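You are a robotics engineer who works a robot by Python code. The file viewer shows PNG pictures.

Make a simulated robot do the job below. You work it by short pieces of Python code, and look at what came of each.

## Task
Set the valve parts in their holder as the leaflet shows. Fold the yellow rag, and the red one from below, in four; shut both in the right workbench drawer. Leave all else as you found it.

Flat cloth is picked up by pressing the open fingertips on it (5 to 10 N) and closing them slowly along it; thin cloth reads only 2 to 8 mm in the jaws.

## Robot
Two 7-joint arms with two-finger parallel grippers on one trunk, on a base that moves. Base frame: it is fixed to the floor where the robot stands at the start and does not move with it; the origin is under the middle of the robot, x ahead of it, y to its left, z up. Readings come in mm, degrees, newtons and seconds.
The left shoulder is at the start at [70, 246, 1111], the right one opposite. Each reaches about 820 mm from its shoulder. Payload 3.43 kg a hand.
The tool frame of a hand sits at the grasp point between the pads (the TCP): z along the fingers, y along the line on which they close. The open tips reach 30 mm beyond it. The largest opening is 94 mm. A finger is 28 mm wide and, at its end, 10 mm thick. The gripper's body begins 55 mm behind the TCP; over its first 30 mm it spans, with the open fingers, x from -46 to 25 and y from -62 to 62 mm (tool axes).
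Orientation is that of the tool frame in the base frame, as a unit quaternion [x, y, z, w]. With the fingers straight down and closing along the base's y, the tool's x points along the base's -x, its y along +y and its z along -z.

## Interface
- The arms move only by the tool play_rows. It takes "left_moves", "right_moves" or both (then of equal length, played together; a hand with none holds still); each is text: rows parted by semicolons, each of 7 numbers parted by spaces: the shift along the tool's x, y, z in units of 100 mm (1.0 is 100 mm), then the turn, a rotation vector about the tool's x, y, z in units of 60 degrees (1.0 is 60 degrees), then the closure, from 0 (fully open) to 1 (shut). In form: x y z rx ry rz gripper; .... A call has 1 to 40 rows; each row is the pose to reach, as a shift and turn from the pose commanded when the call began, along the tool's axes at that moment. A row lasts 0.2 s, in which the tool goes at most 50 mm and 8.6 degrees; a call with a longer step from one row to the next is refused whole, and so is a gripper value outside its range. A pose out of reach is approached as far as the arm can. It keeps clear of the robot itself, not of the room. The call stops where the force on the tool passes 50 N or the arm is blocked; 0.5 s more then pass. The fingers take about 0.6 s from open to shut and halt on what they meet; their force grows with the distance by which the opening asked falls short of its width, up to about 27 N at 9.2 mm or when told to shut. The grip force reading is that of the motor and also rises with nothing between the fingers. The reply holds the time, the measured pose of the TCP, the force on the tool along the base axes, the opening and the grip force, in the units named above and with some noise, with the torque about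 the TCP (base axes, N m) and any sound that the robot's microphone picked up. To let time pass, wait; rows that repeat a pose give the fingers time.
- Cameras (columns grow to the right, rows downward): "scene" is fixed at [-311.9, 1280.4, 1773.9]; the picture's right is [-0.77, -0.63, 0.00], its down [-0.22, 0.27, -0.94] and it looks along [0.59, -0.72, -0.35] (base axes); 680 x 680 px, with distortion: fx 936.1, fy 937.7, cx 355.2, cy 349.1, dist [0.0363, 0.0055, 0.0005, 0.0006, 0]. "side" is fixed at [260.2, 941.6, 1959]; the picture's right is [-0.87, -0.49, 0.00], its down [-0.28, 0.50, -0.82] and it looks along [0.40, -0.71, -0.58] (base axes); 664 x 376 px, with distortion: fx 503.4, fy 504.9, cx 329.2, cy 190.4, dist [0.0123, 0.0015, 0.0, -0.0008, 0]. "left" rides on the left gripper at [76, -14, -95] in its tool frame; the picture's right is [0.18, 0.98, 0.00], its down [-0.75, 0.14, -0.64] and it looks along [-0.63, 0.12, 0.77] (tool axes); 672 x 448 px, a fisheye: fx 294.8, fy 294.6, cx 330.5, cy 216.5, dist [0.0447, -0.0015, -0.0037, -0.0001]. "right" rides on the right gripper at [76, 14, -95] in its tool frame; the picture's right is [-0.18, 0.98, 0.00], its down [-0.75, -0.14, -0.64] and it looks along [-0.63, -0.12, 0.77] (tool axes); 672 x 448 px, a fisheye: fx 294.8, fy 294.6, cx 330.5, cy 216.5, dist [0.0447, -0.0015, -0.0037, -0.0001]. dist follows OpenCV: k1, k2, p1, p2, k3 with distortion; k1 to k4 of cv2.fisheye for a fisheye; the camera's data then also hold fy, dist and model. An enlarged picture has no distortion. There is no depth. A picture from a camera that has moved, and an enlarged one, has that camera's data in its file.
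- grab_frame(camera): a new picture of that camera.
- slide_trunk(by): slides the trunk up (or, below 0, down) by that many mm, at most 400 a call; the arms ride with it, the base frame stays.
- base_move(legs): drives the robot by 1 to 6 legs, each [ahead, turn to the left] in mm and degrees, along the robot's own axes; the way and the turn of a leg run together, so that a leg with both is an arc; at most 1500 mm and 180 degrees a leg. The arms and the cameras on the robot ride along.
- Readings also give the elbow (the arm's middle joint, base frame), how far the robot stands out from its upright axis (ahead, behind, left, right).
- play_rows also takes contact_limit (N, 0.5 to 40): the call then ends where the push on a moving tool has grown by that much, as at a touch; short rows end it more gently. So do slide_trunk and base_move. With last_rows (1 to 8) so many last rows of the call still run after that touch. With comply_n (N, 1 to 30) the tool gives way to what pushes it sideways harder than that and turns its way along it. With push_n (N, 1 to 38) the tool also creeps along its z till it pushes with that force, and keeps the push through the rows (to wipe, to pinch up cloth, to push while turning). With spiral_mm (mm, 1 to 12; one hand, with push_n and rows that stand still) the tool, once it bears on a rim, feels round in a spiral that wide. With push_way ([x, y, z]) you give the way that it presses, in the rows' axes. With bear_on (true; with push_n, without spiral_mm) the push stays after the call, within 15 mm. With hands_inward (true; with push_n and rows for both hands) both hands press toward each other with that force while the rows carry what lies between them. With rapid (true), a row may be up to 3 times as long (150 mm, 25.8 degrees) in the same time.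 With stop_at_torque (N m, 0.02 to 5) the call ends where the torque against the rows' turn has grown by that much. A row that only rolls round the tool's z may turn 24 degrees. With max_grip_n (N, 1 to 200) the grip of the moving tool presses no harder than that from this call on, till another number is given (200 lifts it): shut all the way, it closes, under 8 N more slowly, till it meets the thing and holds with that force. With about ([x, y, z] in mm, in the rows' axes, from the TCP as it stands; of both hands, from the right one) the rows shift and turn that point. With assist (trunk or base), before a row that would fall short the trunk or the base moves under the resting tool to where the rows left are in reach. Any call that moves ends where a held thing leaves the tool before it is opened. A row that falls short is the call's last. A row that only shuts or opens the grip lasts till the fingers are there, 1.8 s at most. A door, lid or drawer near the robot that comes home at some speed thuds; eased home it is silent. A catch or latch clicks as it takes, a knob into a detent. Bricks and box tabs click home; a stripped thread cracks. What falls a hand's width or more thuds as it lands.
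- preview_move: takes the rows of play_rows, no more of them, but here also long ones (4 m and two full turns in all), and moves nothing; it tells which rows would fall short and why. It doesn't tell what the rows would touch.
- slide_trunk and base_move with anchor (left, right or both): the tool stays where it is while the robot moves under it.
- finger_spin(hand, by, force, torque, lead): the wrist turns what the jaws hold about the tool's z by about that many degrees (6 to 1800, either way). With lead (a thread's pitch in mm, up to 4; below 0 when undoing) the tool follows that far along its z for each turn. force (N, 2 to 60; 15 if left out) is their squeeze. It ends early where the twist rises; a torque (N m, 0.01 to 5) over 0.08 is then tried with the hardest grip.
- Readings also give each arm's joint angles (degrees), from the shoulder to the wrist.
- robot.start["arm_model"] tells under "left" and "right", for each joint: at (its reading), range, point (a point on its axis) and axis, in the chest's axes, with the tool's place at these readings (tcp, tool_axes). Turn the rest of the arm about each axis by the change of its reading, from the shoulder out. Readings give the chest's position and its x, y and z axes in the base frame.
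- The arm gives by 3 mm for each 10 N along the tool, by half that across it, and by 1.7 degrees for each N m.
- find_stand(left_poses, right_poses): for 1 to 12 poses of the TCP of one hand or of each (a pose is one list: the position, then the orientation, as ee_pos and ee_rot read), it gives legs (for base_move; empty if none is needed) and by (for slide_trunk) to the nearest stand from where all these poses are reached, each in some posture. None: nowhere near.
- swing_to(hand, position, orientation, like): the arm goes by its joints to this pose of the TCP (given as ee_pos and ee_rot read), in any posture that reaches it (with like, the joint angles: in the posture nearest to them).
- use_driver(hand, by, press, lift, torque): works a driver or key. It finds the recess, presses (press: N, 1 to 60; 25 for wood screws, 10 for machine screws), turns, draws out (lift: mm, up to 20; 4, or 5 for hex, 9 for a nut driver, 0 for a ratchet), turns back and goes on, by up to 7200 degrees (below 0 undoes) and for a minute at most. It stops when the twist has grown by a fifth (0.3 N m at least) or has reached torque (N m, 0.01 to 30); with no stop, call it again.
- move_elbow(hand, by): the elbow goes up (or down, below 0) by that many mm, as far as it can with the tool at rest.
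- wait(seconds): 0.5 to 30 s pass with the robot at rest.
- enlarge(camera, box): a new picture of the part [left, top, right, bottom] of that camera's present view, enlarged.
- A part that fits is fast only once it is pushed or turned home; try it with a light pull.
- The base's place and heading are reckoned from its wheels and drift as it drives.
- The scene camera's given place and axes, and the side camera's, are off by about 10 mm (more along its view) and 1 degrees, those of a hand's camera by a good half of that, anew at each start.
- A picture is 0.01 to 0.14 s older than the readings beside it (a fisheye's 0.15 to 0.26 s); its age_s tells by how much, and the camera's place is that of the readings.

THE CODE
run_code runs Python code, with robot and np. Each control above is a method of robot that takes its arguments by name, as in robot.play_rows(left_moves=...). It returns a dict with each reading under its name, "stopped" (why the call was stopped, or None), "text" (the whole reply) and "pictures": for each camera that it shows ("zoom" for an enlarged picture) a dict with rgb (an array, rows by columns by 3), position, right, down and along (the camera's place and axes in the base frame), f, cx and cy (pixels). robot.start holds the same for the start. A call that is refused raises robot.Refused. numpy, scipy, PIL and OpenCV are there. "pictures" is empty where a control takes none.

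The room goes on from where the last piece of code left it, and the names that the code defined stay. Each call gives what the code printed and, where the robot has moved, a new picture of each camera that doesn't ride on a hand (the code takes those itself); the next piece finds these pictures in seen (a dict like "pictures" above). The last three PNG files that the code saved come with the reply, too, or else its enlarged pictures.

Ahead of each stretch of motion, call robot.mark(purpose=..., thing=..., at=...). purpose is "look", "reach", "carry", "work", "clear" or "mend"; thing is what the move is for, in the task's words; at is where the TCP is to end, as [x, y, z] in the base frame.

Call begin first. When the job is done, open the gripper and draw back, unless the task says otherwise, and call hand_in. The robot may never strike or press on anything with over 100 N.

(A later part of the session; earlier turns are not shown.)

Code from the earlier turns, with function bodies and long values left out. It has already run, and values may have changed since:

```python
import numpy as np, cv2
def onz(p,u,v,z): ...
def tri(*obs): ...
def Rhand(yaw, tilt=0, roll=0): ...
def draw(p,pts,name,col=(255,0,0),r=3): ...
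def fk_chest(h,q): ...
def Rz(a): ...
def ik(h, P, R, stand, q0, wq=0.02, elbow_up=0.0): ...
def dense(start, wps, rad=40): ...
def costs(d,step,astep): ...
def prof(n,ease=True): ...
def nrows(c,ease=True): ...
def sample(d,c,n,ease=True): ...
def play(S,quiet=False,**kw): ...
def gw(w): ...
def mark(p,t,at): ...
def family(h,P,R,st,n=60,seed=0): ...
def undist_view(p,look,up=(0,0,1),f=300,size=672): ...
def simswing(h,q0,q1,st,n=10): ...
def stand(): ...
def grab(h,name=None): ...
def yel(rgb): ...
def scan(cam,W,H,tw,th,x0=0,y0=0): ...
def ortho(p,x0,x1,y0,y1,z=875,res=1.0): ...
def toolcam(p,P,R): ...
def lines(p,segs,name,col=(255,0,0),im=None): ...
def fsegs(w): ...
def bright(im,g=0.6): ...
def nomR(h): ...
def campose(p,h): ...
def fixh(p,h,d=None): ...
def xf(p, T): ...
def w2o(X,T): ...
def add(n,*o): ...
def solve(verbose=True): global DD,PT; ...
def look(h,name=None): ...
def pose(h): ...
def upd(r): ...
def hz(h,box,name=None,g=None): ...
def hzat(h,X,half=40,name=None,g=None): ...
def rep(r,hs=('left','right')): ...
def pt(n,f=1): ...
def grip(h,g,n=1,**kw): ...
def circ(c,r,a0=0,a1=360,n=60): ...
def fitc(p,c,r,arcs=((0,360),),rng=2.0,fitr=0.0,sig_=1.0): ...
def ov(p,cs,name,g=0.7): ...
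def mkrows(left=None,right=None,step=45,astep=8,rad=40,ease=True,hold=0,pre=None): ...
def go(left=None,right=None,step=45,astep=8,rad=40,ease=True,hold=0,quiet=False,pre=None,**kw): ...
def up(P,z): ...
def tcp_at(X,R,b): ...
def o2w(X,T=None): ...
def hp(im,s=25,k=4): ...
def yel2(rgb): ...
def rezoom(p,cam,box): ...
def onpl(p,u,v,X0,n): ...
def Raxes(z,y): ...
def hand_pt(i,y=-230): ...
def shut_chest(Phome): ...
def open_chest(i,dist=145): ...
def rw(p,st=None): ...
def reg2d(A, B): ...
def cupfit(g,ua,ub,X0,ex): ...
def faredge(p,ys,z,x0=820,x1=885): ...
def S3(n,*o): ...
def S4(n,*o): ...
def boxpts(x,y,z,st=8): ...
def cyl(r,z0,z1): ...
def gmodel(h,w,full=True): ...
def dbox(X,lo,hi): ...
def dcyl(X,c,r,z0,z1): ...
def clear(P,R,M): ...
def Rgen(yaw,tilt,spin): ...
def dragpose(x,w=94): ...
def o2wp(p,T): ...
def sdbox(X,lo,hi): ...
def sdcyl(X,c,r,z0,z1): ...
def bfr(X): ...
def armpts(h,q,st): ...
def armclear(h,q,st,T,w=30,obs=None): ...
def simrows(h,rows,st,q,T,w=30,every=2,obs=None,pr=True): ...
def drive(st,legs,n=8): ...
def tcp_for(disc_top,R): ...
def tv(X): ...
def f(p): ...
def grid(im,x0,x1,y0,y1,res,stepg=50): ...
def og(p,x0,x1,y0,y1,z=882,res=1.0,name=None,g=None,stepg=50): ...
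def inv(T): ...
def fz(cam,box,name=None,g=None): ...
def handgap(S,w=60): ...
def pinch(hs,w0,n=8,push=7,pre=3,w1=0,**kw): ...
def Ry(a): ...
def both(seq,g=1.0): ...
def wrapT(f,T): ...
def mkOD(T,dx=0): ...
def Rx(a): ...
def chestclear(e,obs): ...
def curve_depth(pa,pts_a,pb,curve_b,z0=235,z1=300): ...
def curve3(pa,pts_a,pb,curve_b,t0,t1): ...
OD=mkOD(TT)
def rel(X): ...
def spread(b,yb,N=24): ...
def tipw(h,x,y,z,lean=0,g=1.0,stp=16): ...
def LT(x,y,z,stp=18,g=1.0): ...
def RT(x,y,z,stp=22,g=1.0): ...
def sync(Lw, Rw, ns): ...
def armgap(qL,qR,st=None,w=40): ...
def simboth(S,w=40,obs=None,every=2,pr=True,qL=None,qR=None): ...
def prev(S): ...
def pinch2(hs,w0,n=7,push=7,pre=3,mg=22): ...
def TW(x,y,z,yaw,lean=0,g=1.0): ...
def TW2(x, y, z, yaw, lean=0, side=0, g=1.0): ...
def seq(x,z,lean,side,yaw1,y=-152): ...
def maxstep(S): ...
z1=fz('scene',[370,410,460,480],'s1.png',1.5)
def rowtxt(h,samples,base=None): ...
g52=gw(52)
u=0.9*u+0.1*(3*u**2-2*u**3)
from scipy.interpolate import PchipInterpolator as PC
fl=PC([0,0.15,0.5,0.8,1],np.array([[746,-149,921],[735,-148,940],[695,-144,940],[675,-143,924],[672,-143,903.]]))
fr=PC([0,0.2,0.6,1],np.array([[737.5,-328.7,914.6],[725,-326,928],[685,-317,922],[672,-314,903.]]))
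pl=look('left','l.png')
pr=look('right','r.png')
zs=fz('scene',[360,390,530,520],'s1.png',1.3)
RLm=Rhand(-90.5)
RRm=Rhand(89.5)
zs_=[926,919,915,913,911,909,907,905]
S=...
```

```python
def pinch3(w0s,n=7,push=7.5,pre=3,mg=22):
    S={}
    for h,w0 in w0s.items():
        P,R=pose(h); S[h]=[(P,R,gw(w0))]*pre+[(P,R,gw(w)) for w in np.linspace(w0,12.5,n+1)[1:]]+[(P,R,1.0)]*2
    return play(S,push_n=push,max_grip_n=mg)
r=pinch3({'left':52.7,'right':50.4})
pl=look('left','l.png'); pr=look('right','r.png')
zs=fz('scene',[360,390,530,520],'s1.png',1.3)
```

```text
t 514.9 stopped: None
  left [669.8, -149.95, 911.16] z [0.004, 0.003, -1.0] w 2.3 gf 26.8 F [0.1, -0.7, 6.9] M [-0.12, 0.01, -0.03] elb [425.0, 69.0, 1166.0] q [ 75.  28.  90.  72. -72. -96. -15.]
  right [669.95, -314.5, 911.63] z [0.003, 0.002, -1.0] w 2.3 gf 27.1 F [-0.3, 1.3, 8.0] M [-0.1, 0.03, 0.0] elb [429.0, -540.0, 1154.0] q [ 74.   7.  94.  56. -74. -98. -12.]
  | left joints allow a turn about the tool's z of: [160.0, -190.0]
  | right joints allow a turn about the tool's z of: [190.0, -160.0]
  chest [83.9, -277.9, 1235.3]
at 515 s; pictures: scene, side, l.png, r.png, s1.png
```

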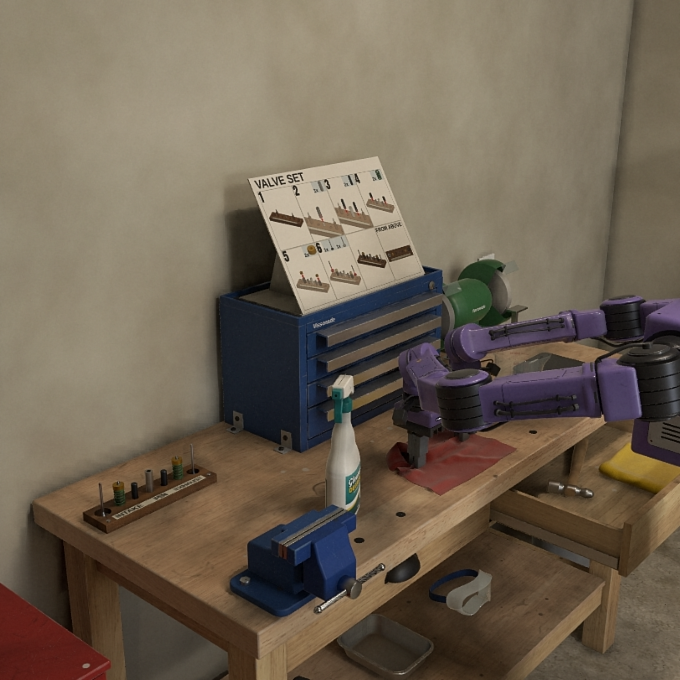

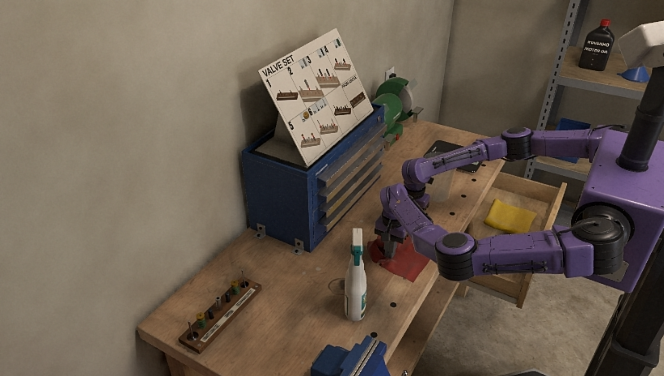

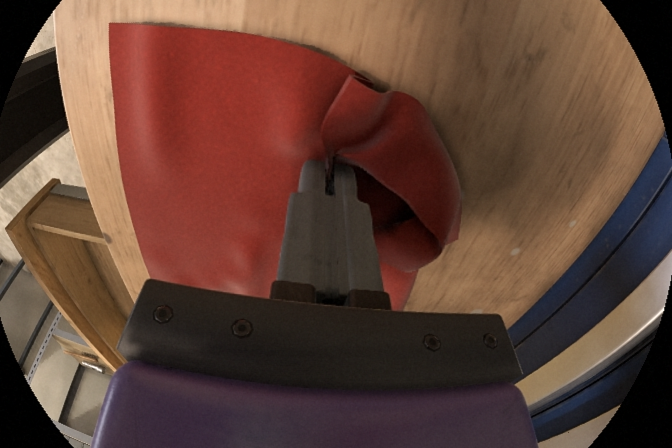

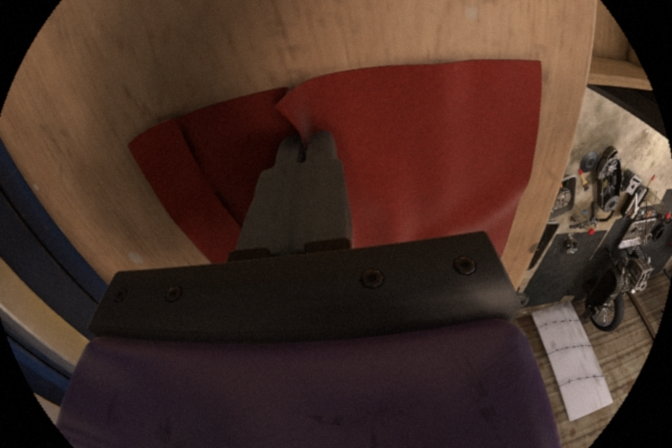

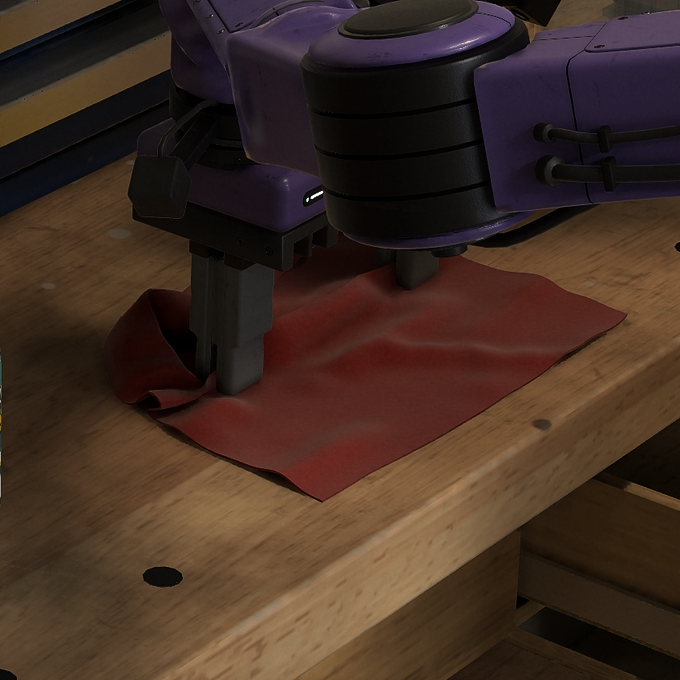

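```python
print('L front',onz(pl,109,23,880),'R front',onz(pr,541,61,880),'R hem end',onz(pr,178,120,883))
def TM(h,x,y,z,lean=0,g=1.0):
    R_=Ry(-lean)@(RLm if h=='left' else RRm); return (np.array([x,y,z],float)-R_[:,2]*30,R_,g)
Lw=[TM('left',668,-150,925),TM('left',645,-149,1000),TM('left',570,-148,1028),TM('left',495,-148,1012),TM('left',482,-148,965)]
Rw=[TM('right',668,-315,925),TM('right',645,-315,1000),TM('right',570,-315,1028),TM('right',495,-315,1012),TM('right',482,-315,965)]
Sall=sync(Lw,Rw,[3,4,3,3,3])
maxstep(Sall); simboth(Sall,every=3,w=10)
S=sync(Lw[:3],Rw[:3],[3,4,4])
mark('work','red rag',S['right'][-1][0])
r=play(S)
pl=look('left','l.png'); pr=look('right','r.png')
zs=fz('scene',[420,380,540,500],'s1.png',1.3)
```

```text
L front [561.9 -79.2 880. ] R front [ 554.2 -352.1  880. ] R hem end [ 728.5 -350.1  883. ]
left max mm 38.0 max deg 0.1
right max mm 38.0 max deg 0.1
0 [[670, -150, 919], [670, -315, 919]] e 0 0 gap 34 (54, 'apron') (40, 'jug') [76, 28, 91, 73, -71, -96, -14] [74, 8, 94, 57, -73, -99, -11]
3 [[668, -150, 959], [668, -315, 959]] e 0 0 gap 35 (57, 'bottle') (46, 'jug') [80, 30, 91, 76, -66, -101, -11] [78, 10, 95, 61, -69, -104, -6]
6 [[647, -149, 1027], [647, -315, 1027]] e 0 0 gap 36 (75, 'bottle') (99, 'jug') [87, 34, 91, 85, -58, -109, -3] [84, 14, 95, 71, -60, -112, 3]
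9 [[557, -148, 1057], [557, -315, 1057]] e 0 0 gap 37 (117, 'bottle') (147, 'jug') [92, 45, 90, 109, -53, -110, 11] [89, 24, 93, 97, -53, -113, 19]
12 [[490, -148, 1034], [490, -315, 1034]] e 0 0 gap 37 (137, 'bottle') (162, 'jug') [90, 50, 88, 123, -57, -107, 18] [88, 28, 90, 112, -57, -109, 28]
15 [[482, -148, 995], [482, -315, 995]] e 0 0 gap 37 (131, 'bottle') (144, 'apron') [85, 51, 86, 124, -65, -103, 17] [83, 28, 88, 112, -64, -106, 27]
t 517.7 stopped: None
  left [572.02, -147.76, 1053.47] z [-0.004, -0.002, -1.0] w 2.3 gf 26.6 F [0.1, 0.2, -0.2] M [-0.05, 0.02, -0.02] elb [396.0, 139.0, 1239.0] q [  91.   43.   90.  105.  -53. -110.    9.]
  right [571.76, -315.21, 1053.64] z [-0.003, -0.003, -1.0] w 2.3 gf 27.1 F [0.9, 0.2, -0.7] M [0.0, 0.11, -0.01] elb [427.0, -616.0, 1231.0] q [  89.   23.   93.   93.  -54. -113.   17.]
  | left joints allow a turn about the tool's z of: [210.0, -240.0]
  | right joints allow a turn about the tool's z of: [210.0, -210.0]
  chest [86.1, -277.6, 1235.6]
at 519 s; pictures: scene, side, l.png, r.png, s1.png
```

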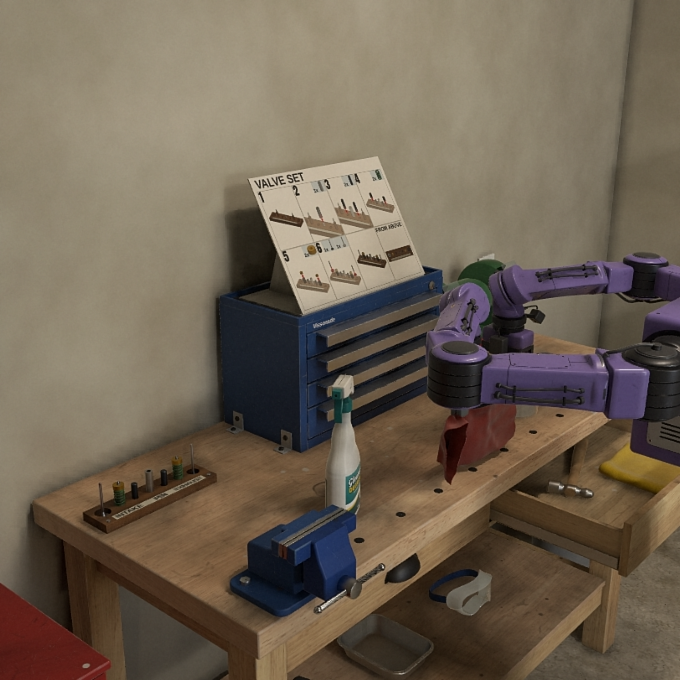

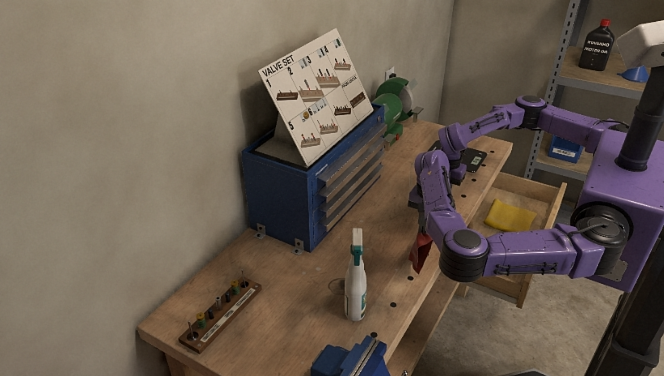

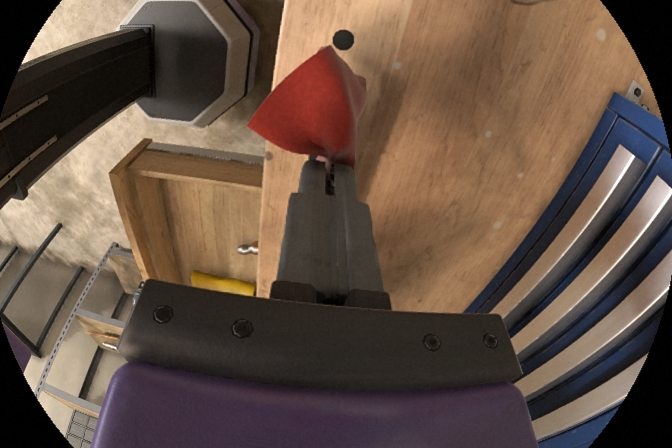

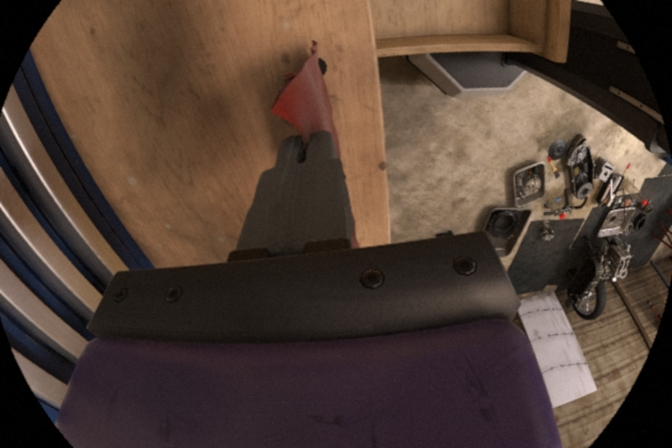

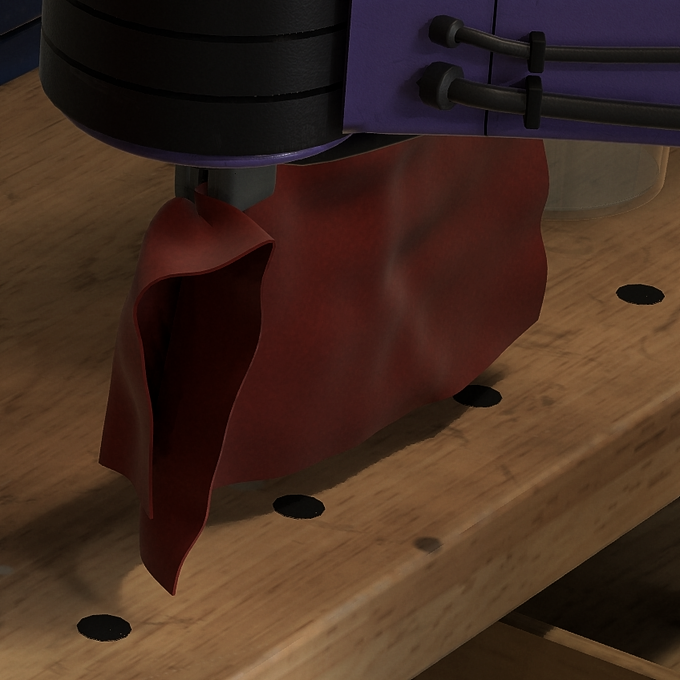

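```python
zs=fz('scene',[425,405,495,495],'s1.png',1.5)
zd=fz('side',[398,225,448,280],'s2.png',2.0)
zr=hz('right',[250,25,370,165],'rz.png',1.3)
```

```text
at 520 s; pictures: s1.png, s2.png, rz.png
```

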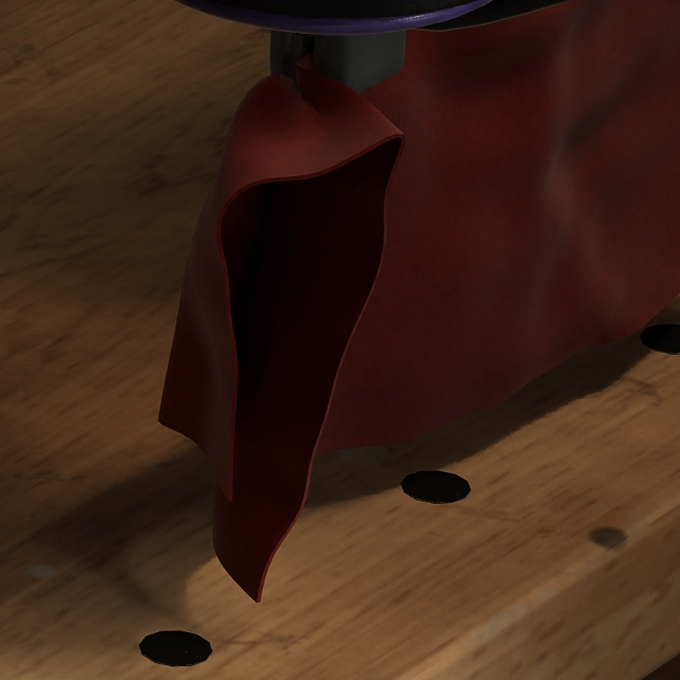

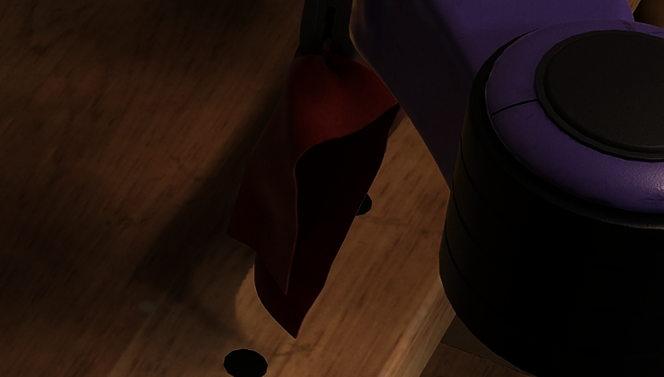

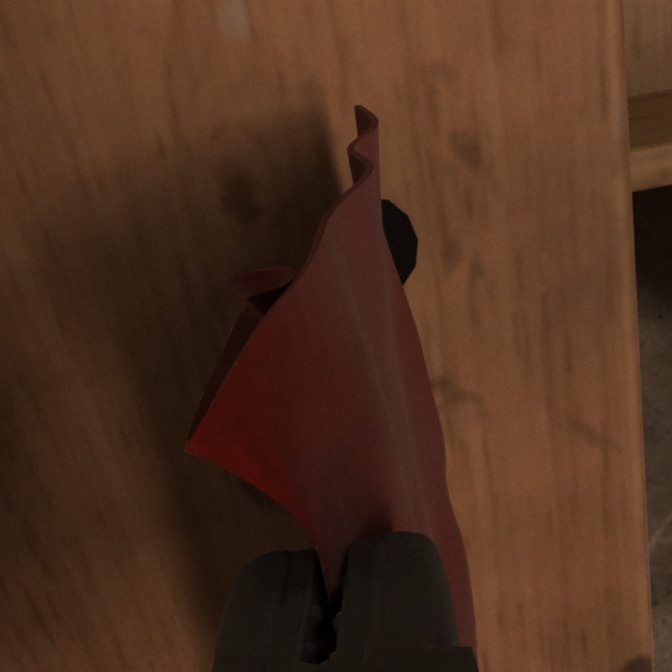

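```python
print('front corner',tri((zs,259,601),(zd,296,338)))
print('back corner',tri((zs,231,499),(zd,286,293)))
print('back bend',tri((zs,160,421),(zd,228,234)))
print('flare',tri((zs,403,135),(zd,399,103),(pl,248,125)))
print('hood',tri((zs,222,215),(zd,296,165)))
zs2=fz('scene',[420,380,540,500])
print('R front corner',tri((zs2,538,320),(zr,358,106)))
for z in (905,915,925,940): print(z,onz(zr,240,280,z),onz(zr,292,270,z))
for z in (1010,1020,1030): print(z,onz(zr,187,450,z))
```

```text
front corner (array([ 557.7, -101.4,  893.4]), [0.2839344592873197, 0.28393445928749506])
back corner (array([562.2, -93.3, 924.5]), [0.13727865523576258, 0.13727865523583033])
back bend (array([ 596.1, -110.1,  929.2]), [0.10451560758913403, 0.10451560758901376])
flare (array([ 532.5, -119.4, 1025.5]), [0.7153794657738918, 1.7064366024670987, 1.2790178587120802])
hood (array([ 559.8,  -78.9, 1009.8]), [0.8372686827070063, 0.8372686827069494])
R front corner (array([ 566.1, -358.9,  902.1]), [2.891659524645301, 2.8916595246450396])
905 [ 597.3 -334.4  905. ] [ 586.9 -334.3  905. ]
915 [ 595.4 -336.3  915. ] [ 585.4 -336.2  915. ]
925 [ 593.5 -338.3  925. ] [ 583.9 -338.2  925. ]
940 [ 590.6 -341.3  940. ] [ 581.6 -341.2  940. ]
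1010 [ 588.7 -338.1 1010. ]
1020 [ 586.  -341.2 1020. ]
1030 [ 583.2 -344.4 1030. ]
at 520 s; pictures: 1150_zoom.png
```

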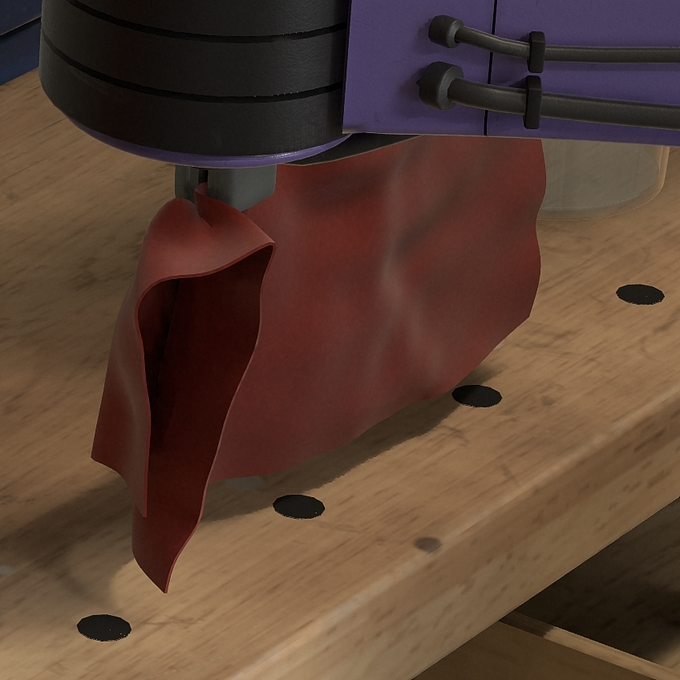

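```python
def both(x,z,lean,dy=0): return TM('left',x,-148+dy,z,lean),TM('right',x,-315+dy,z,lean)
W=[both(500,1012,0),both(477,975,0),both(480,946,0),both(530,938,-4),both(590,922,-10),both(640,903,-14)]
S=sync([w[0] for w in W],[w[1] for w in W],[4,2,2,3,3,4])
maxstep(S); simboth(S,every=2,w=10,obs=OD); prev(S)
```

```text
left max mm 27.6 max deg 2.4
right max mm 27.6 max deg 2.4
0 [[559, -148, 1054], [559, -315, 1053]] e 0 0 gap 37 (113, 'bottle') (142, 'jug') [91, 45, 90, 109, -53, -110, 10] [89, 24, 92, 97, -54, -113, 19]
2 [[528, -148, 1050], [529, -315, 1050]] e 0 0 gap 37 (124, 'bottle') (142, 'benchtop') [91, 47, 89, 116, -54, -109, 14] [89, 26, 91, 104, -54, -111, 23]
4 [[497, -148, 1040], [497, -315, 1040]] e 0 0 gap 37 (132, 'benchtop') (132, 'benchtop') [91, 50, 88, 122, -56, -108, 18] [89, 28, 90, 111, -56, -110, 27]
6 [[477, -148, 996], [477, -315, 996]] e 0 0 gap 37 (91, 'benchtop') (90, 'benchtop') [85, 51, 86, 126, -65, -103, 18] [84, 29, 88, 114, -64, -106, 28]
8 [[490, -148, 973], [490, -315, 973]] e 0 0 gap 37 (65, 'benchtop') (65, 'benchtop') [82, 49, 85, 121, -67, -101, 15] [80, 28, 87, 109, -66, -105, 24]
10 [[542, -148, 966], [542, -315, 966]] e 0 0 gap 37 (56, 'benchtop') (56, 'benchtop') [81, 44, 87, 107, -62, -103, 6] [79, 24, 89, 95, -62, -106, 15]
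12 [[592, -148, 953], [592, -315, 953]] e 0 0 gap 37 (42, 'benchtop') (42, 'benchtop') [80, 36, 88, 90, -57, -106, -2] [78, 17, 91, 77, -58, -109, 5]
14 [[623, -148, 942], [623, -315, 942]] e 0 0 gap 37 (32, 'benchtop') (32, 'benchtop') [79, 30, 89, 78, -54, -108, -8] [77, 11, 92, 63, -56, -111, -2]
16 [[642, -148, 935], [642, -315, 935]] e 0 0 gap 37 (24, 'benchtop') (24, 'benchtop') [78, 26, 89, 69, -53, -110, -11] [76, 6, 93, 52, -55, -113, -8]
17 [[647, -148, 932], [647, -315, 932]] e 0 0 gap 37 (21, 'benchtop') (21, 'benchtop') [78, 25, 89, 66, -53, -110, -13] [76, 4, 93, 48, -55, -113, -9]
every row is in reach
at 520 s; pictures: scene, side
```

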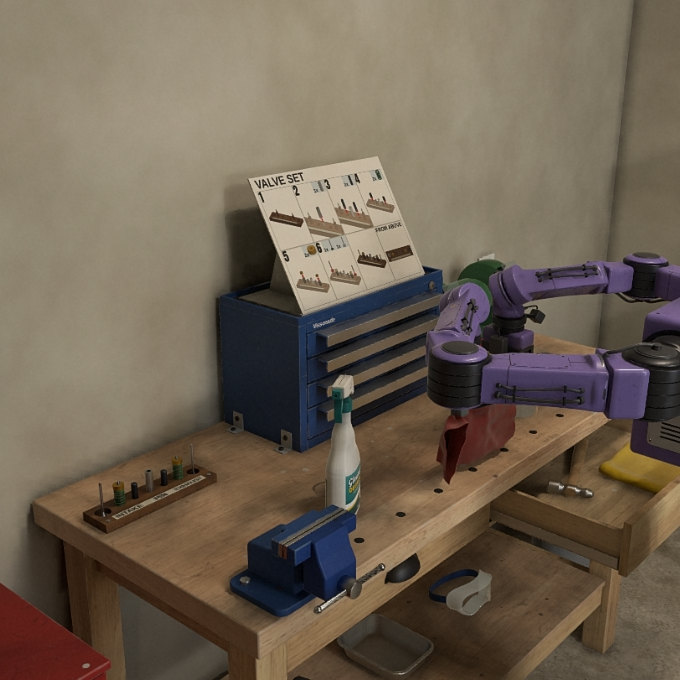

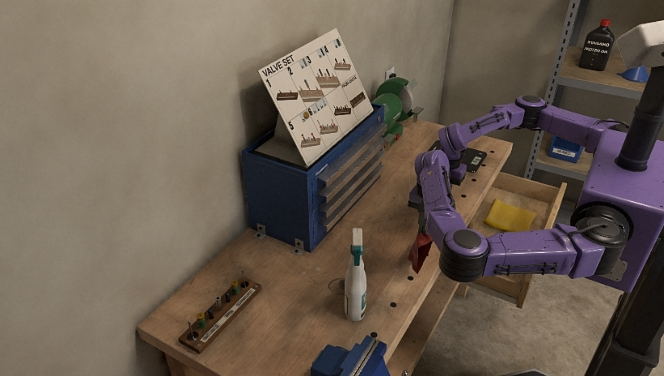

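```python
W=[both(492,1020,0),both(474,982,0),both(478,946,0),both(530,938,-4),both(590,922,-10),both(640,903,-14)]
S=sync([w[0] for w in W],[w[1] for w in W],[4,3,3,3,3,4])
maxstep(S)
mark('work','red rag',S['right'][-1][0])
r=play(S)
pl=look('left','l.png'); pr=look('right','r.png')
zs=fz('scene',[400,410,540,520],'s1.png',1.3)
```

```text
left max mm 27.7 max deg 2.3
right max mm 27.7 max deg 2.3
t 524.3 stopped: None
  left [647.55, -147.38, 931.56] z [-0.24, -0.001, -0.971] w 2.3 gf 27.2 F [-0.9, 1.1, 0.7] M [-0.18, -0.15, 0.03] elb [434.0, 55.0, 1181.0] q [  79.   25.   88.   65.  -52. -109.  -14.]
  right [646.45, -314.62, 931.34] z [-0.242, -0.0, -0.97] w 2.2 gf 26.9 F [0.3, 0.8, -0.7] M [-0.07, 0.0, 0.01] elb [433.0, -520.0, 1168.0] q [  76.    3.   92.   48.  -55. -113.  -10.]
  | left joints allow a turn about the tool's z of: [170.0, -240.0]
  | right joints allow a turn about the tool's z of: [210.0, -170.0]
  chest [85.9, -277.7, 1235.1]
at 524 s; pictures: scene, side, l.png, r.png, s1.png
```

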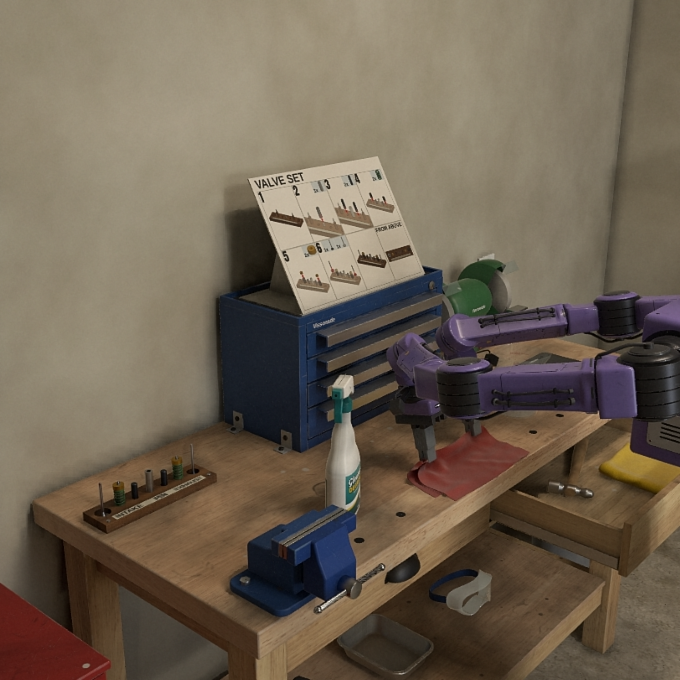

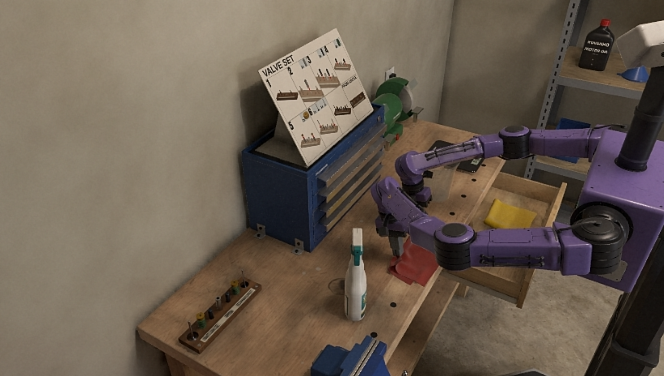

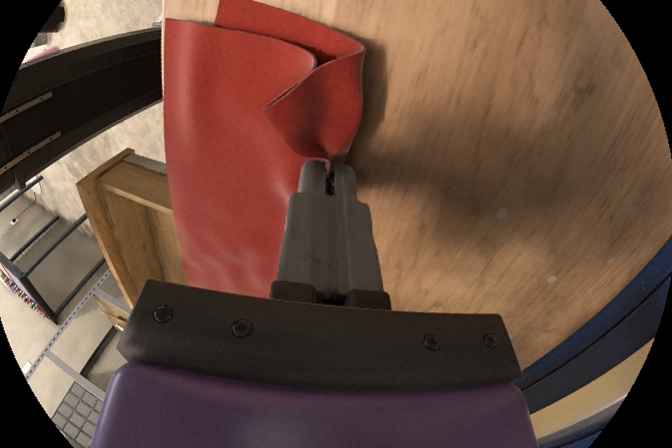

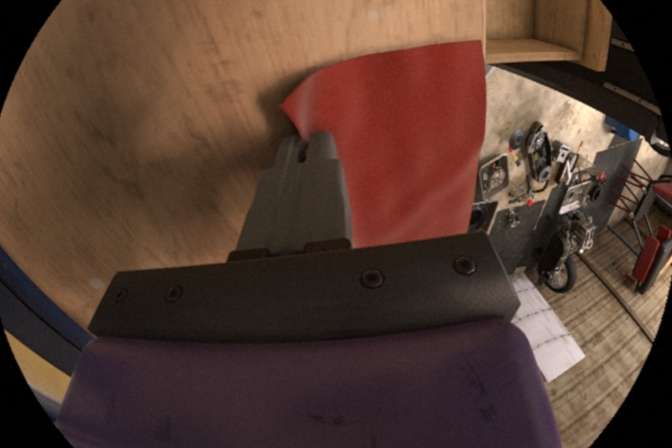

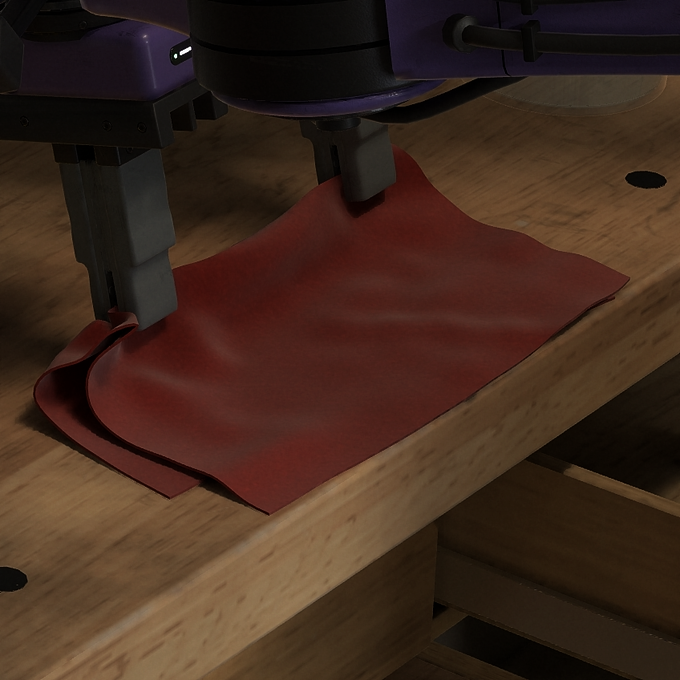

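```python
Pl,Rl=pose('left'); Pr,Rr=pose('right')
S={'left':[(Pl,Rl,gw(w)) for w in (20,40,40,40)],'right':[(Pr,Rr,gw(w)) for w in (20,40,40,40)]}
mark('clear','red rag',Pr)
r=play(S)
pl=look('left','l.png'); pr=look('right','r.png')
zs=fz('scene',[400,410,540,520],'s1.png',1.3)
```

```text
t 525.7 stopped: None
  left [647.83, -147.29, 932.08] z [-0.24, -0.001, -0.971] w 40.3 gf 0.1 F [-1.0, 1.3, 0.4] M [-0.18, -0.15, 0.03] elb [434.0, 55.0, 1182.0] q [  79.   25.   88.   65.  -52. -109.  -14.]
  right [646.25, -314.99, 931.78] z [-0.242, -0.001, -0.97] w 40.1 gf 0.1 F [0.4, 0.6, -0.7] M [-0.06, 0.03, 0.01] elb [433.0, -521.0, 1168.0] q [  76.    4.   92.   48.  -55. -113.  -10.]
  | left joints allow a turn about the tool's z of: [170.0, -240.0]
  | right joints allow a turn about the tool's z of: [210.0, -170.0]
  chest [85.9, -277.6, 1235.1]
at 526 s; pictures: scene, side, l.png, r.png, s1.png
```

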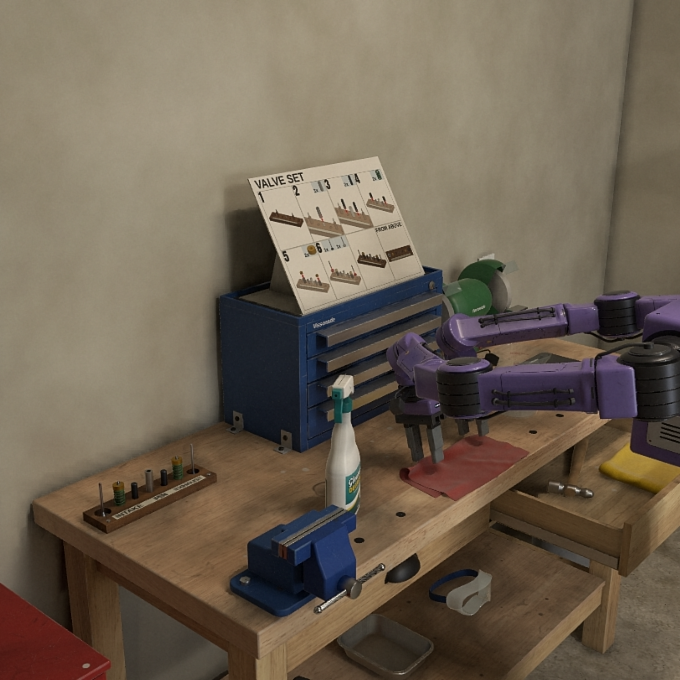

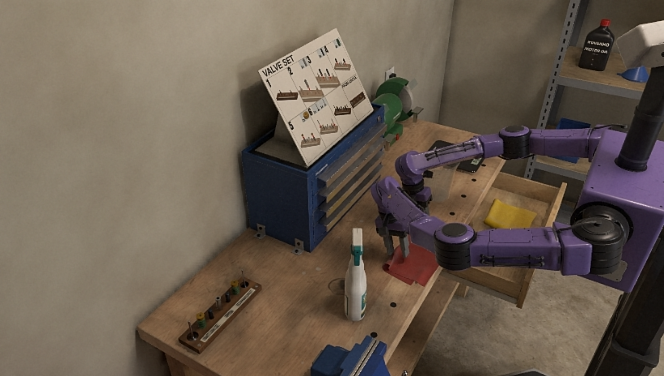

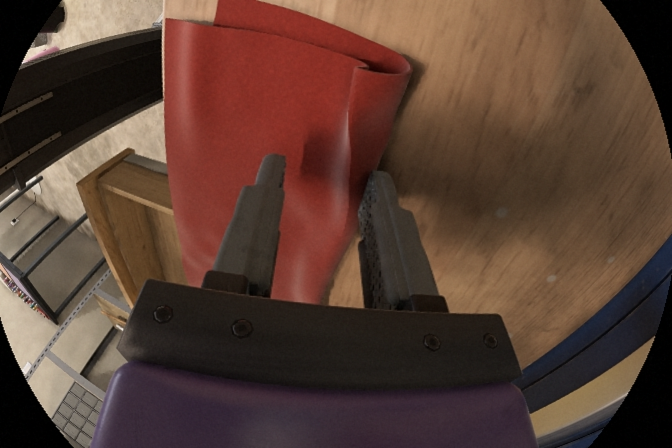

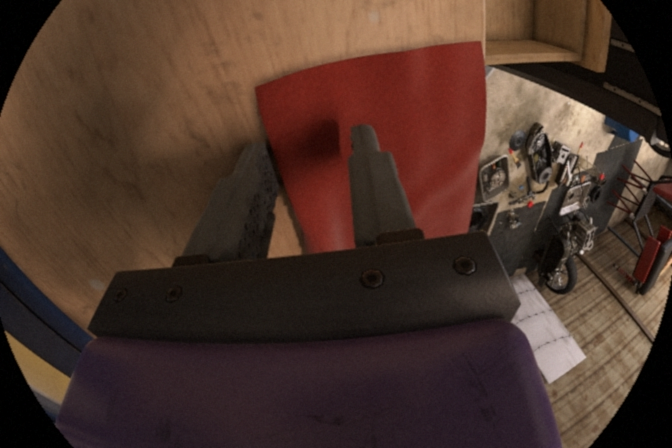

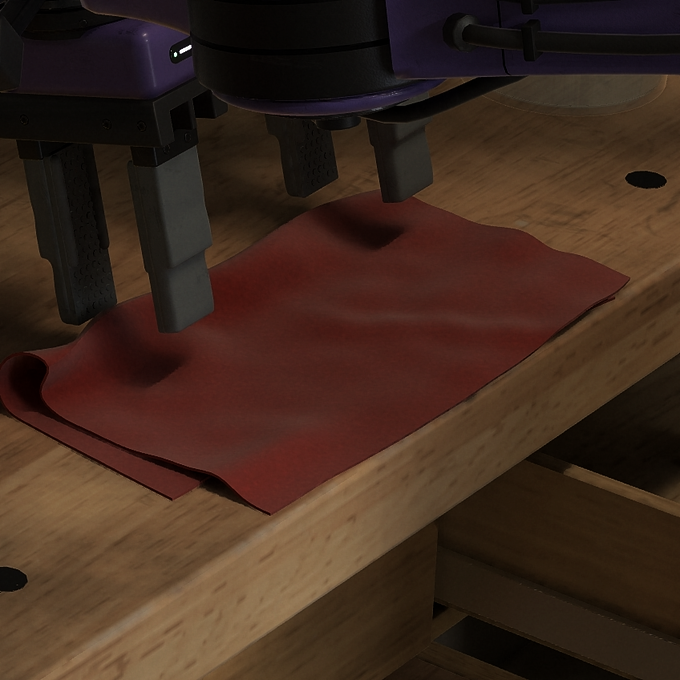

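```python
zs=fz('scene',[390,420,540,510]); og(zs,490,700,-400,-50,z=881,res=0.4,name='c.png',g=1.5,stepg=20)
zd=fz('side',[380,235,445,295],'s2.png',1.6)
z3=fz('scene',[470,440,535,490],'s1.png',1.7)
print('top L',onz(pl,166,18,881),'lower L edge',onz(pl,216,22,880),onz(pl,219,1,880))
print('top R',onz(pr,480,41,882),'crease R',onz(pr,255,88,886))
zs0=fz('scene',[400,410,540,520])
print('scene: top L',onz(zs0,271,514,881),'low L',onz(zs0,171,498,880),'top R',onz(zs0,630,278,882),'low R',onz(zs0,614,298,880))
```

```text
top L [528.2 -80.1 881. ] lower L edge [562.4 -81.1 880. ] [563.2 -69.8 880. ]
top R [ 526.2 -354.5  882. ] crease R [ 656.2 -352.4  886. ]
scene: top L [524.1 -75.  881. ] low L [562.7 -61.7 880. ] top R [ 520.1 -349.9  882. ] low R [ 517.5 -331.8  880. ]
at 526 s; pictures: c.png, s2.png, s1.png
```

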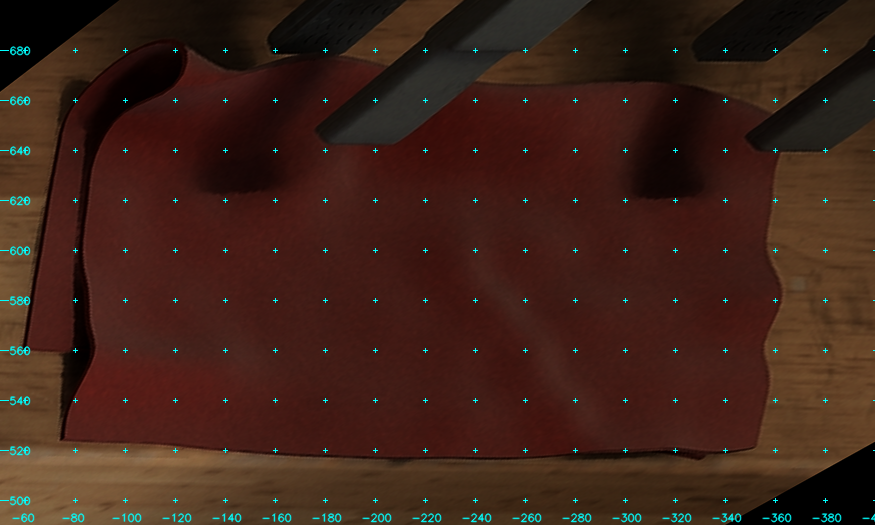

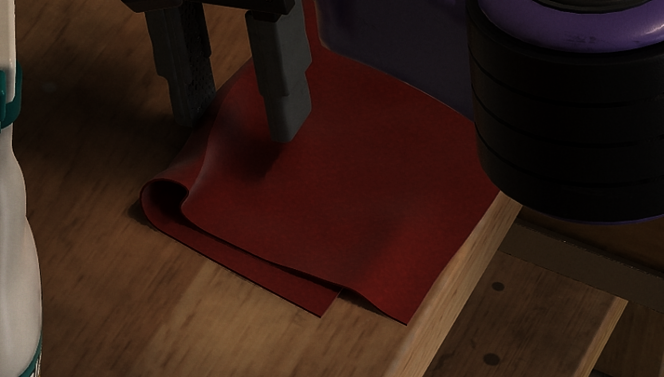

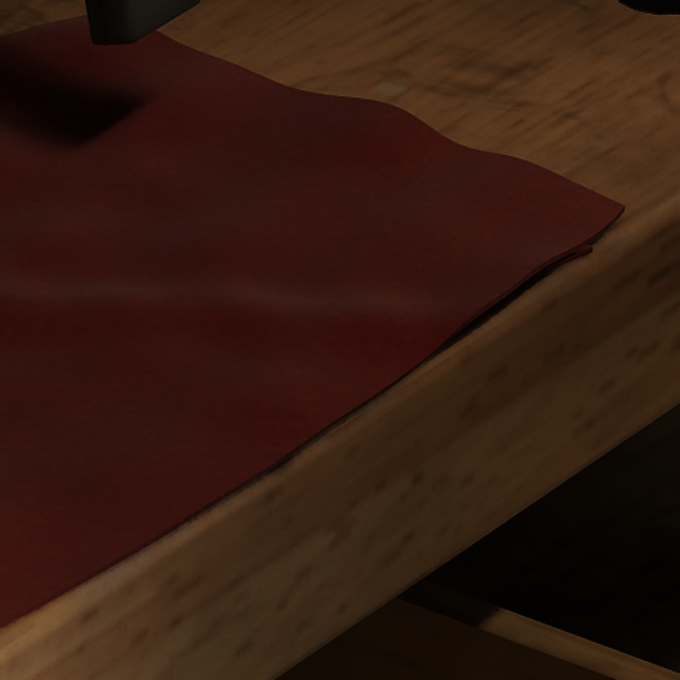

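```python
R0c=Rhand(-1)
S=mkrows(left=[([635,-158,962],Ry(6)@Rhand(-65),gw(50)),([604,-200,952],Rhand(-15),gw(66)),([598,-212,928],R0c,gw(66))],
         right=[([620,-335,985],Ry(8)@RRm,gw(40)),([500,-470,1035],RRm,gw(30)),([415,-700,1010],RRm,gw(15)),([400,-800,975],RRm,gw(15))],step=45)
print(len(S['left'])); maxstep(S); qL,qR=simboth(S,every=2,w=60,obs=OD); prev(S)
```

```text
15
left max mm 14.1 max deg 7.0
right max mm 44.7 max deg 3.3
0 [[647, -148, 935], [639, -321, 947]] e 0 0 gap 43 (18, 'benchtop') (31, 'benchtop') [79, 26, 87, 67, -52, -108, -10] [78, 9, 92, 57, -55, -112, -5]
2 [[641, -153, 949], [596, -363, 995]] e 0 0 gap 89 (34, 'benchtop') (60, 'jug') [82, 28, 85, 74, -55, -104, 4] [82, 26, 92, 86, -55, -111, 5]
4 [[632, -163, 957], [538, -427, 1019]] e 0 0 gap 152 (45, 'benchtop') (47, 'jug') [85, 30, 83, 81, -58, -100, 20] [84, 45, 92, 110, -56, -111, 10]
6 [[625, -171, 958], [489, -500, 1032]] e 0 0 gap 221 (47, 'benchtop') (61, 'jug') [86, 31, 81, 84, -59, -97, 34] [84, 64, 94, 126, -57, -110, 6]
8 [[617, -182, 956], [458, -583, 1023]] e 0 0 gap 299 (46, 'benchtop') (93, 'jug') [88, 30, 79, 87, -61, -94, 50] [81, 82, 95, 131, -60, -106, -8]
10 [[610, -192, 953], [427, -667, 1014]] e 0 0 gap 343 (44, 'benchtop') (113, 'benchtop') [89, 30, 77, 89, -63, -91, 65] [81, 99, 93, 132, -62, -102, -26]
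12 [[602, -205, 942], [407, -751, 992]] e 0 0 gap 343 (33, 'benchtop') (104, 'benchtop') [89, 28, 74, 90, -65, -88, 81] [81, 108, 88, 124, -65, -96, -45]
14 [[598, -212, 928], [400, -800, 975]] e 0 0 gap 343 (20, 'benchtop') (95, 'benchtop') [89, 26, 73, 89, -66, -86, 89] [81, 110, 85, 117, -66, -92, -56]
every row is in reach
at 526 s; pictures: scene, side
```

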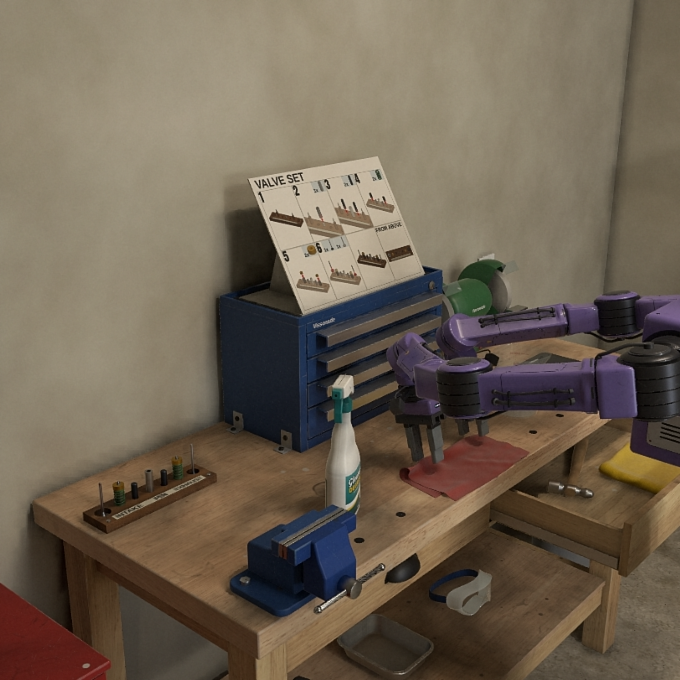

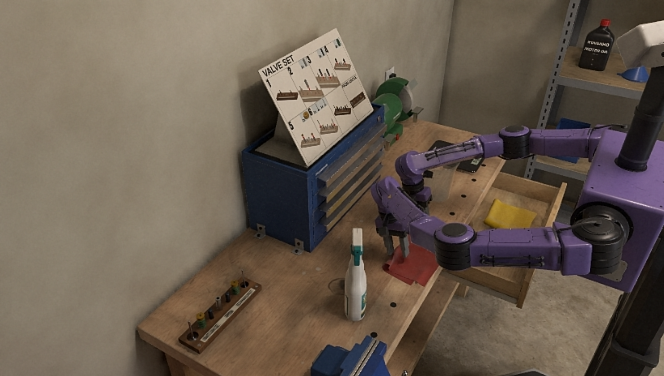

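```python
print(np.round(ik('right',*S['right'][-1][:2],stand(),qR)[2]))
mark('reach','red rag',[598,-212,913])
r=play(S)
pl=look('left','l.png'); pr=look('right','r.png')
og(pl,490,700,-400,-50,z=882,res=0.4,name='a.png',g=1.0,stepg=20)
```

```text
[[ 152. -456. 1235.]
 [ 150. -525. 1235.]
 [ 119. -606. 1240.]
 [  74. -806. 1243.]
 [ 180. -824. 1217.]
 [ 400. -800. 1165.]
 [ 400. -800. 1110.]]
t 529.3 stopped: None
  left [598.48, -212.4, 927.89] z [0.0, 0.004, -1.0] w 63.9 gf 0.0 F [5.4, -2.0, 3.5] M [0.3, 0.82, 0.09] elb [435.0, 64.0, 1217.0] q [ 88.  26.  74.  89. -66. -87.  89.]
  right [400.56, -800.54, 975.44] z [-0.0, 0.007, -1.0] w 14.0 gf 0.1 F [0.0, 0.4, -0.6] M [-0.05, 0.0, 0.0] elb [76.0, -807.0, 1249.0] q [ 78. 109.  88. 117. -66. -90. -57.]
  | left joints allow a turn about the tool's z of: [270.0, -140.0]
  | right joints allow a turn about the tool's z of: [230.0, -120.0]
  chest [85.8, -277.8, 1235.8]
at 529 s; pictures: scene, side, l.png, r.png, a.png
```

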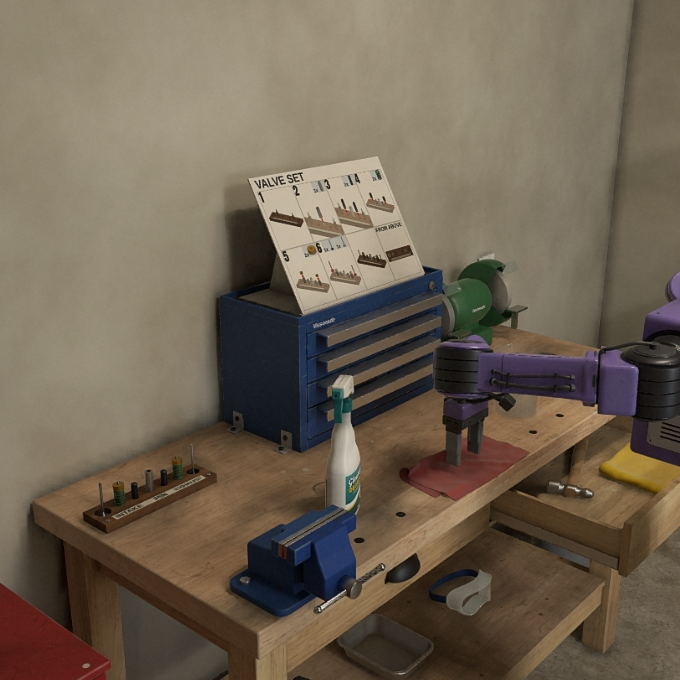

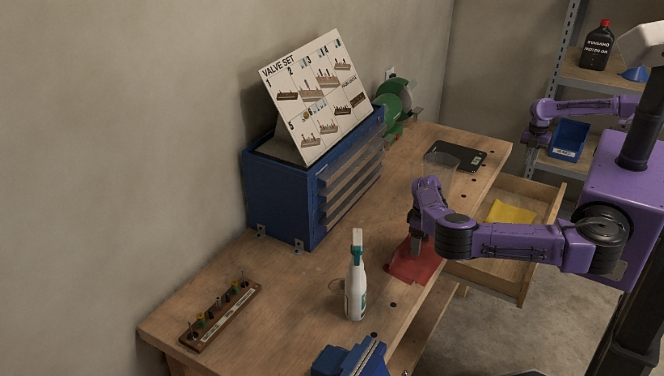

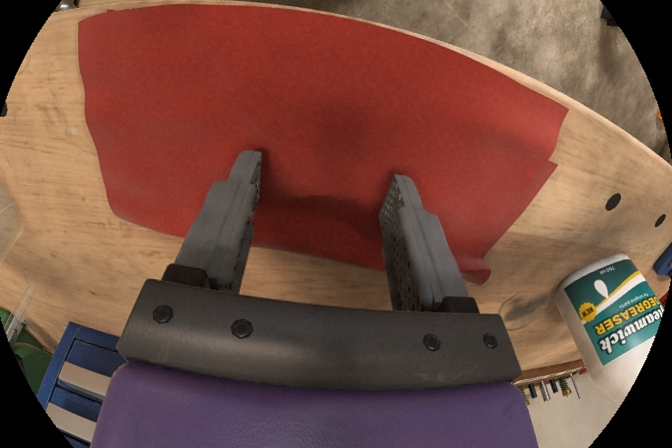

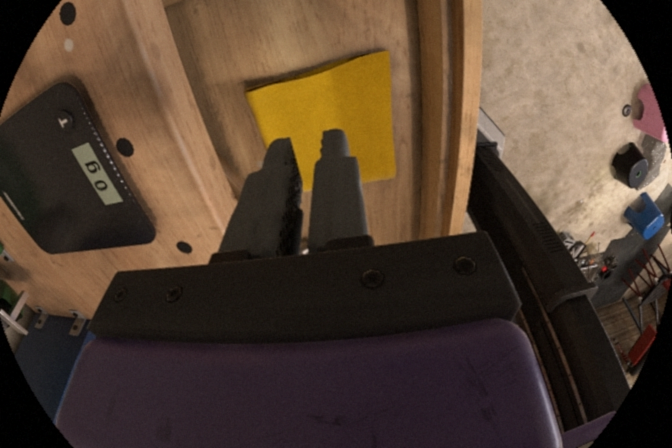

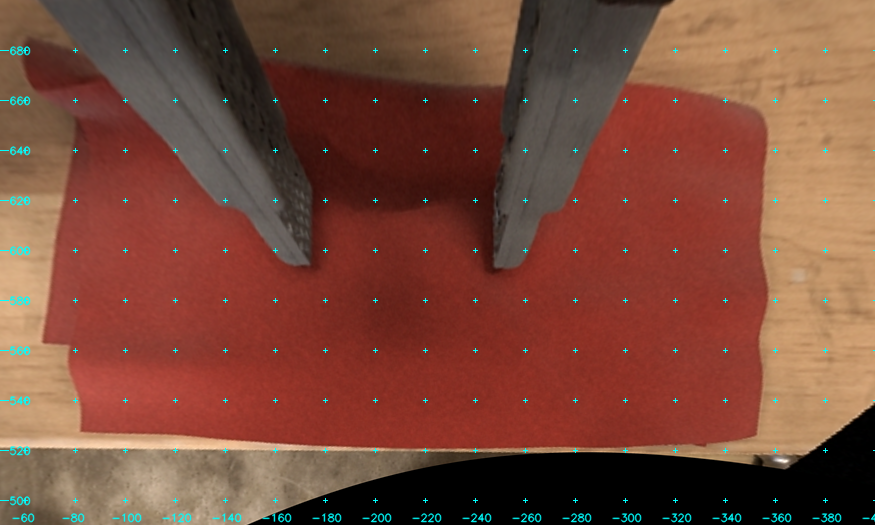

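```python
z=hz('right',[235,35,405,135],'rz.png',1.1)
og(pr,270,560,-900,-480,z=730,res=0.5,name='b.png',g=1.1,stepg=50)
```

```text
at 529 s; pictures: rz.png, b.png
```

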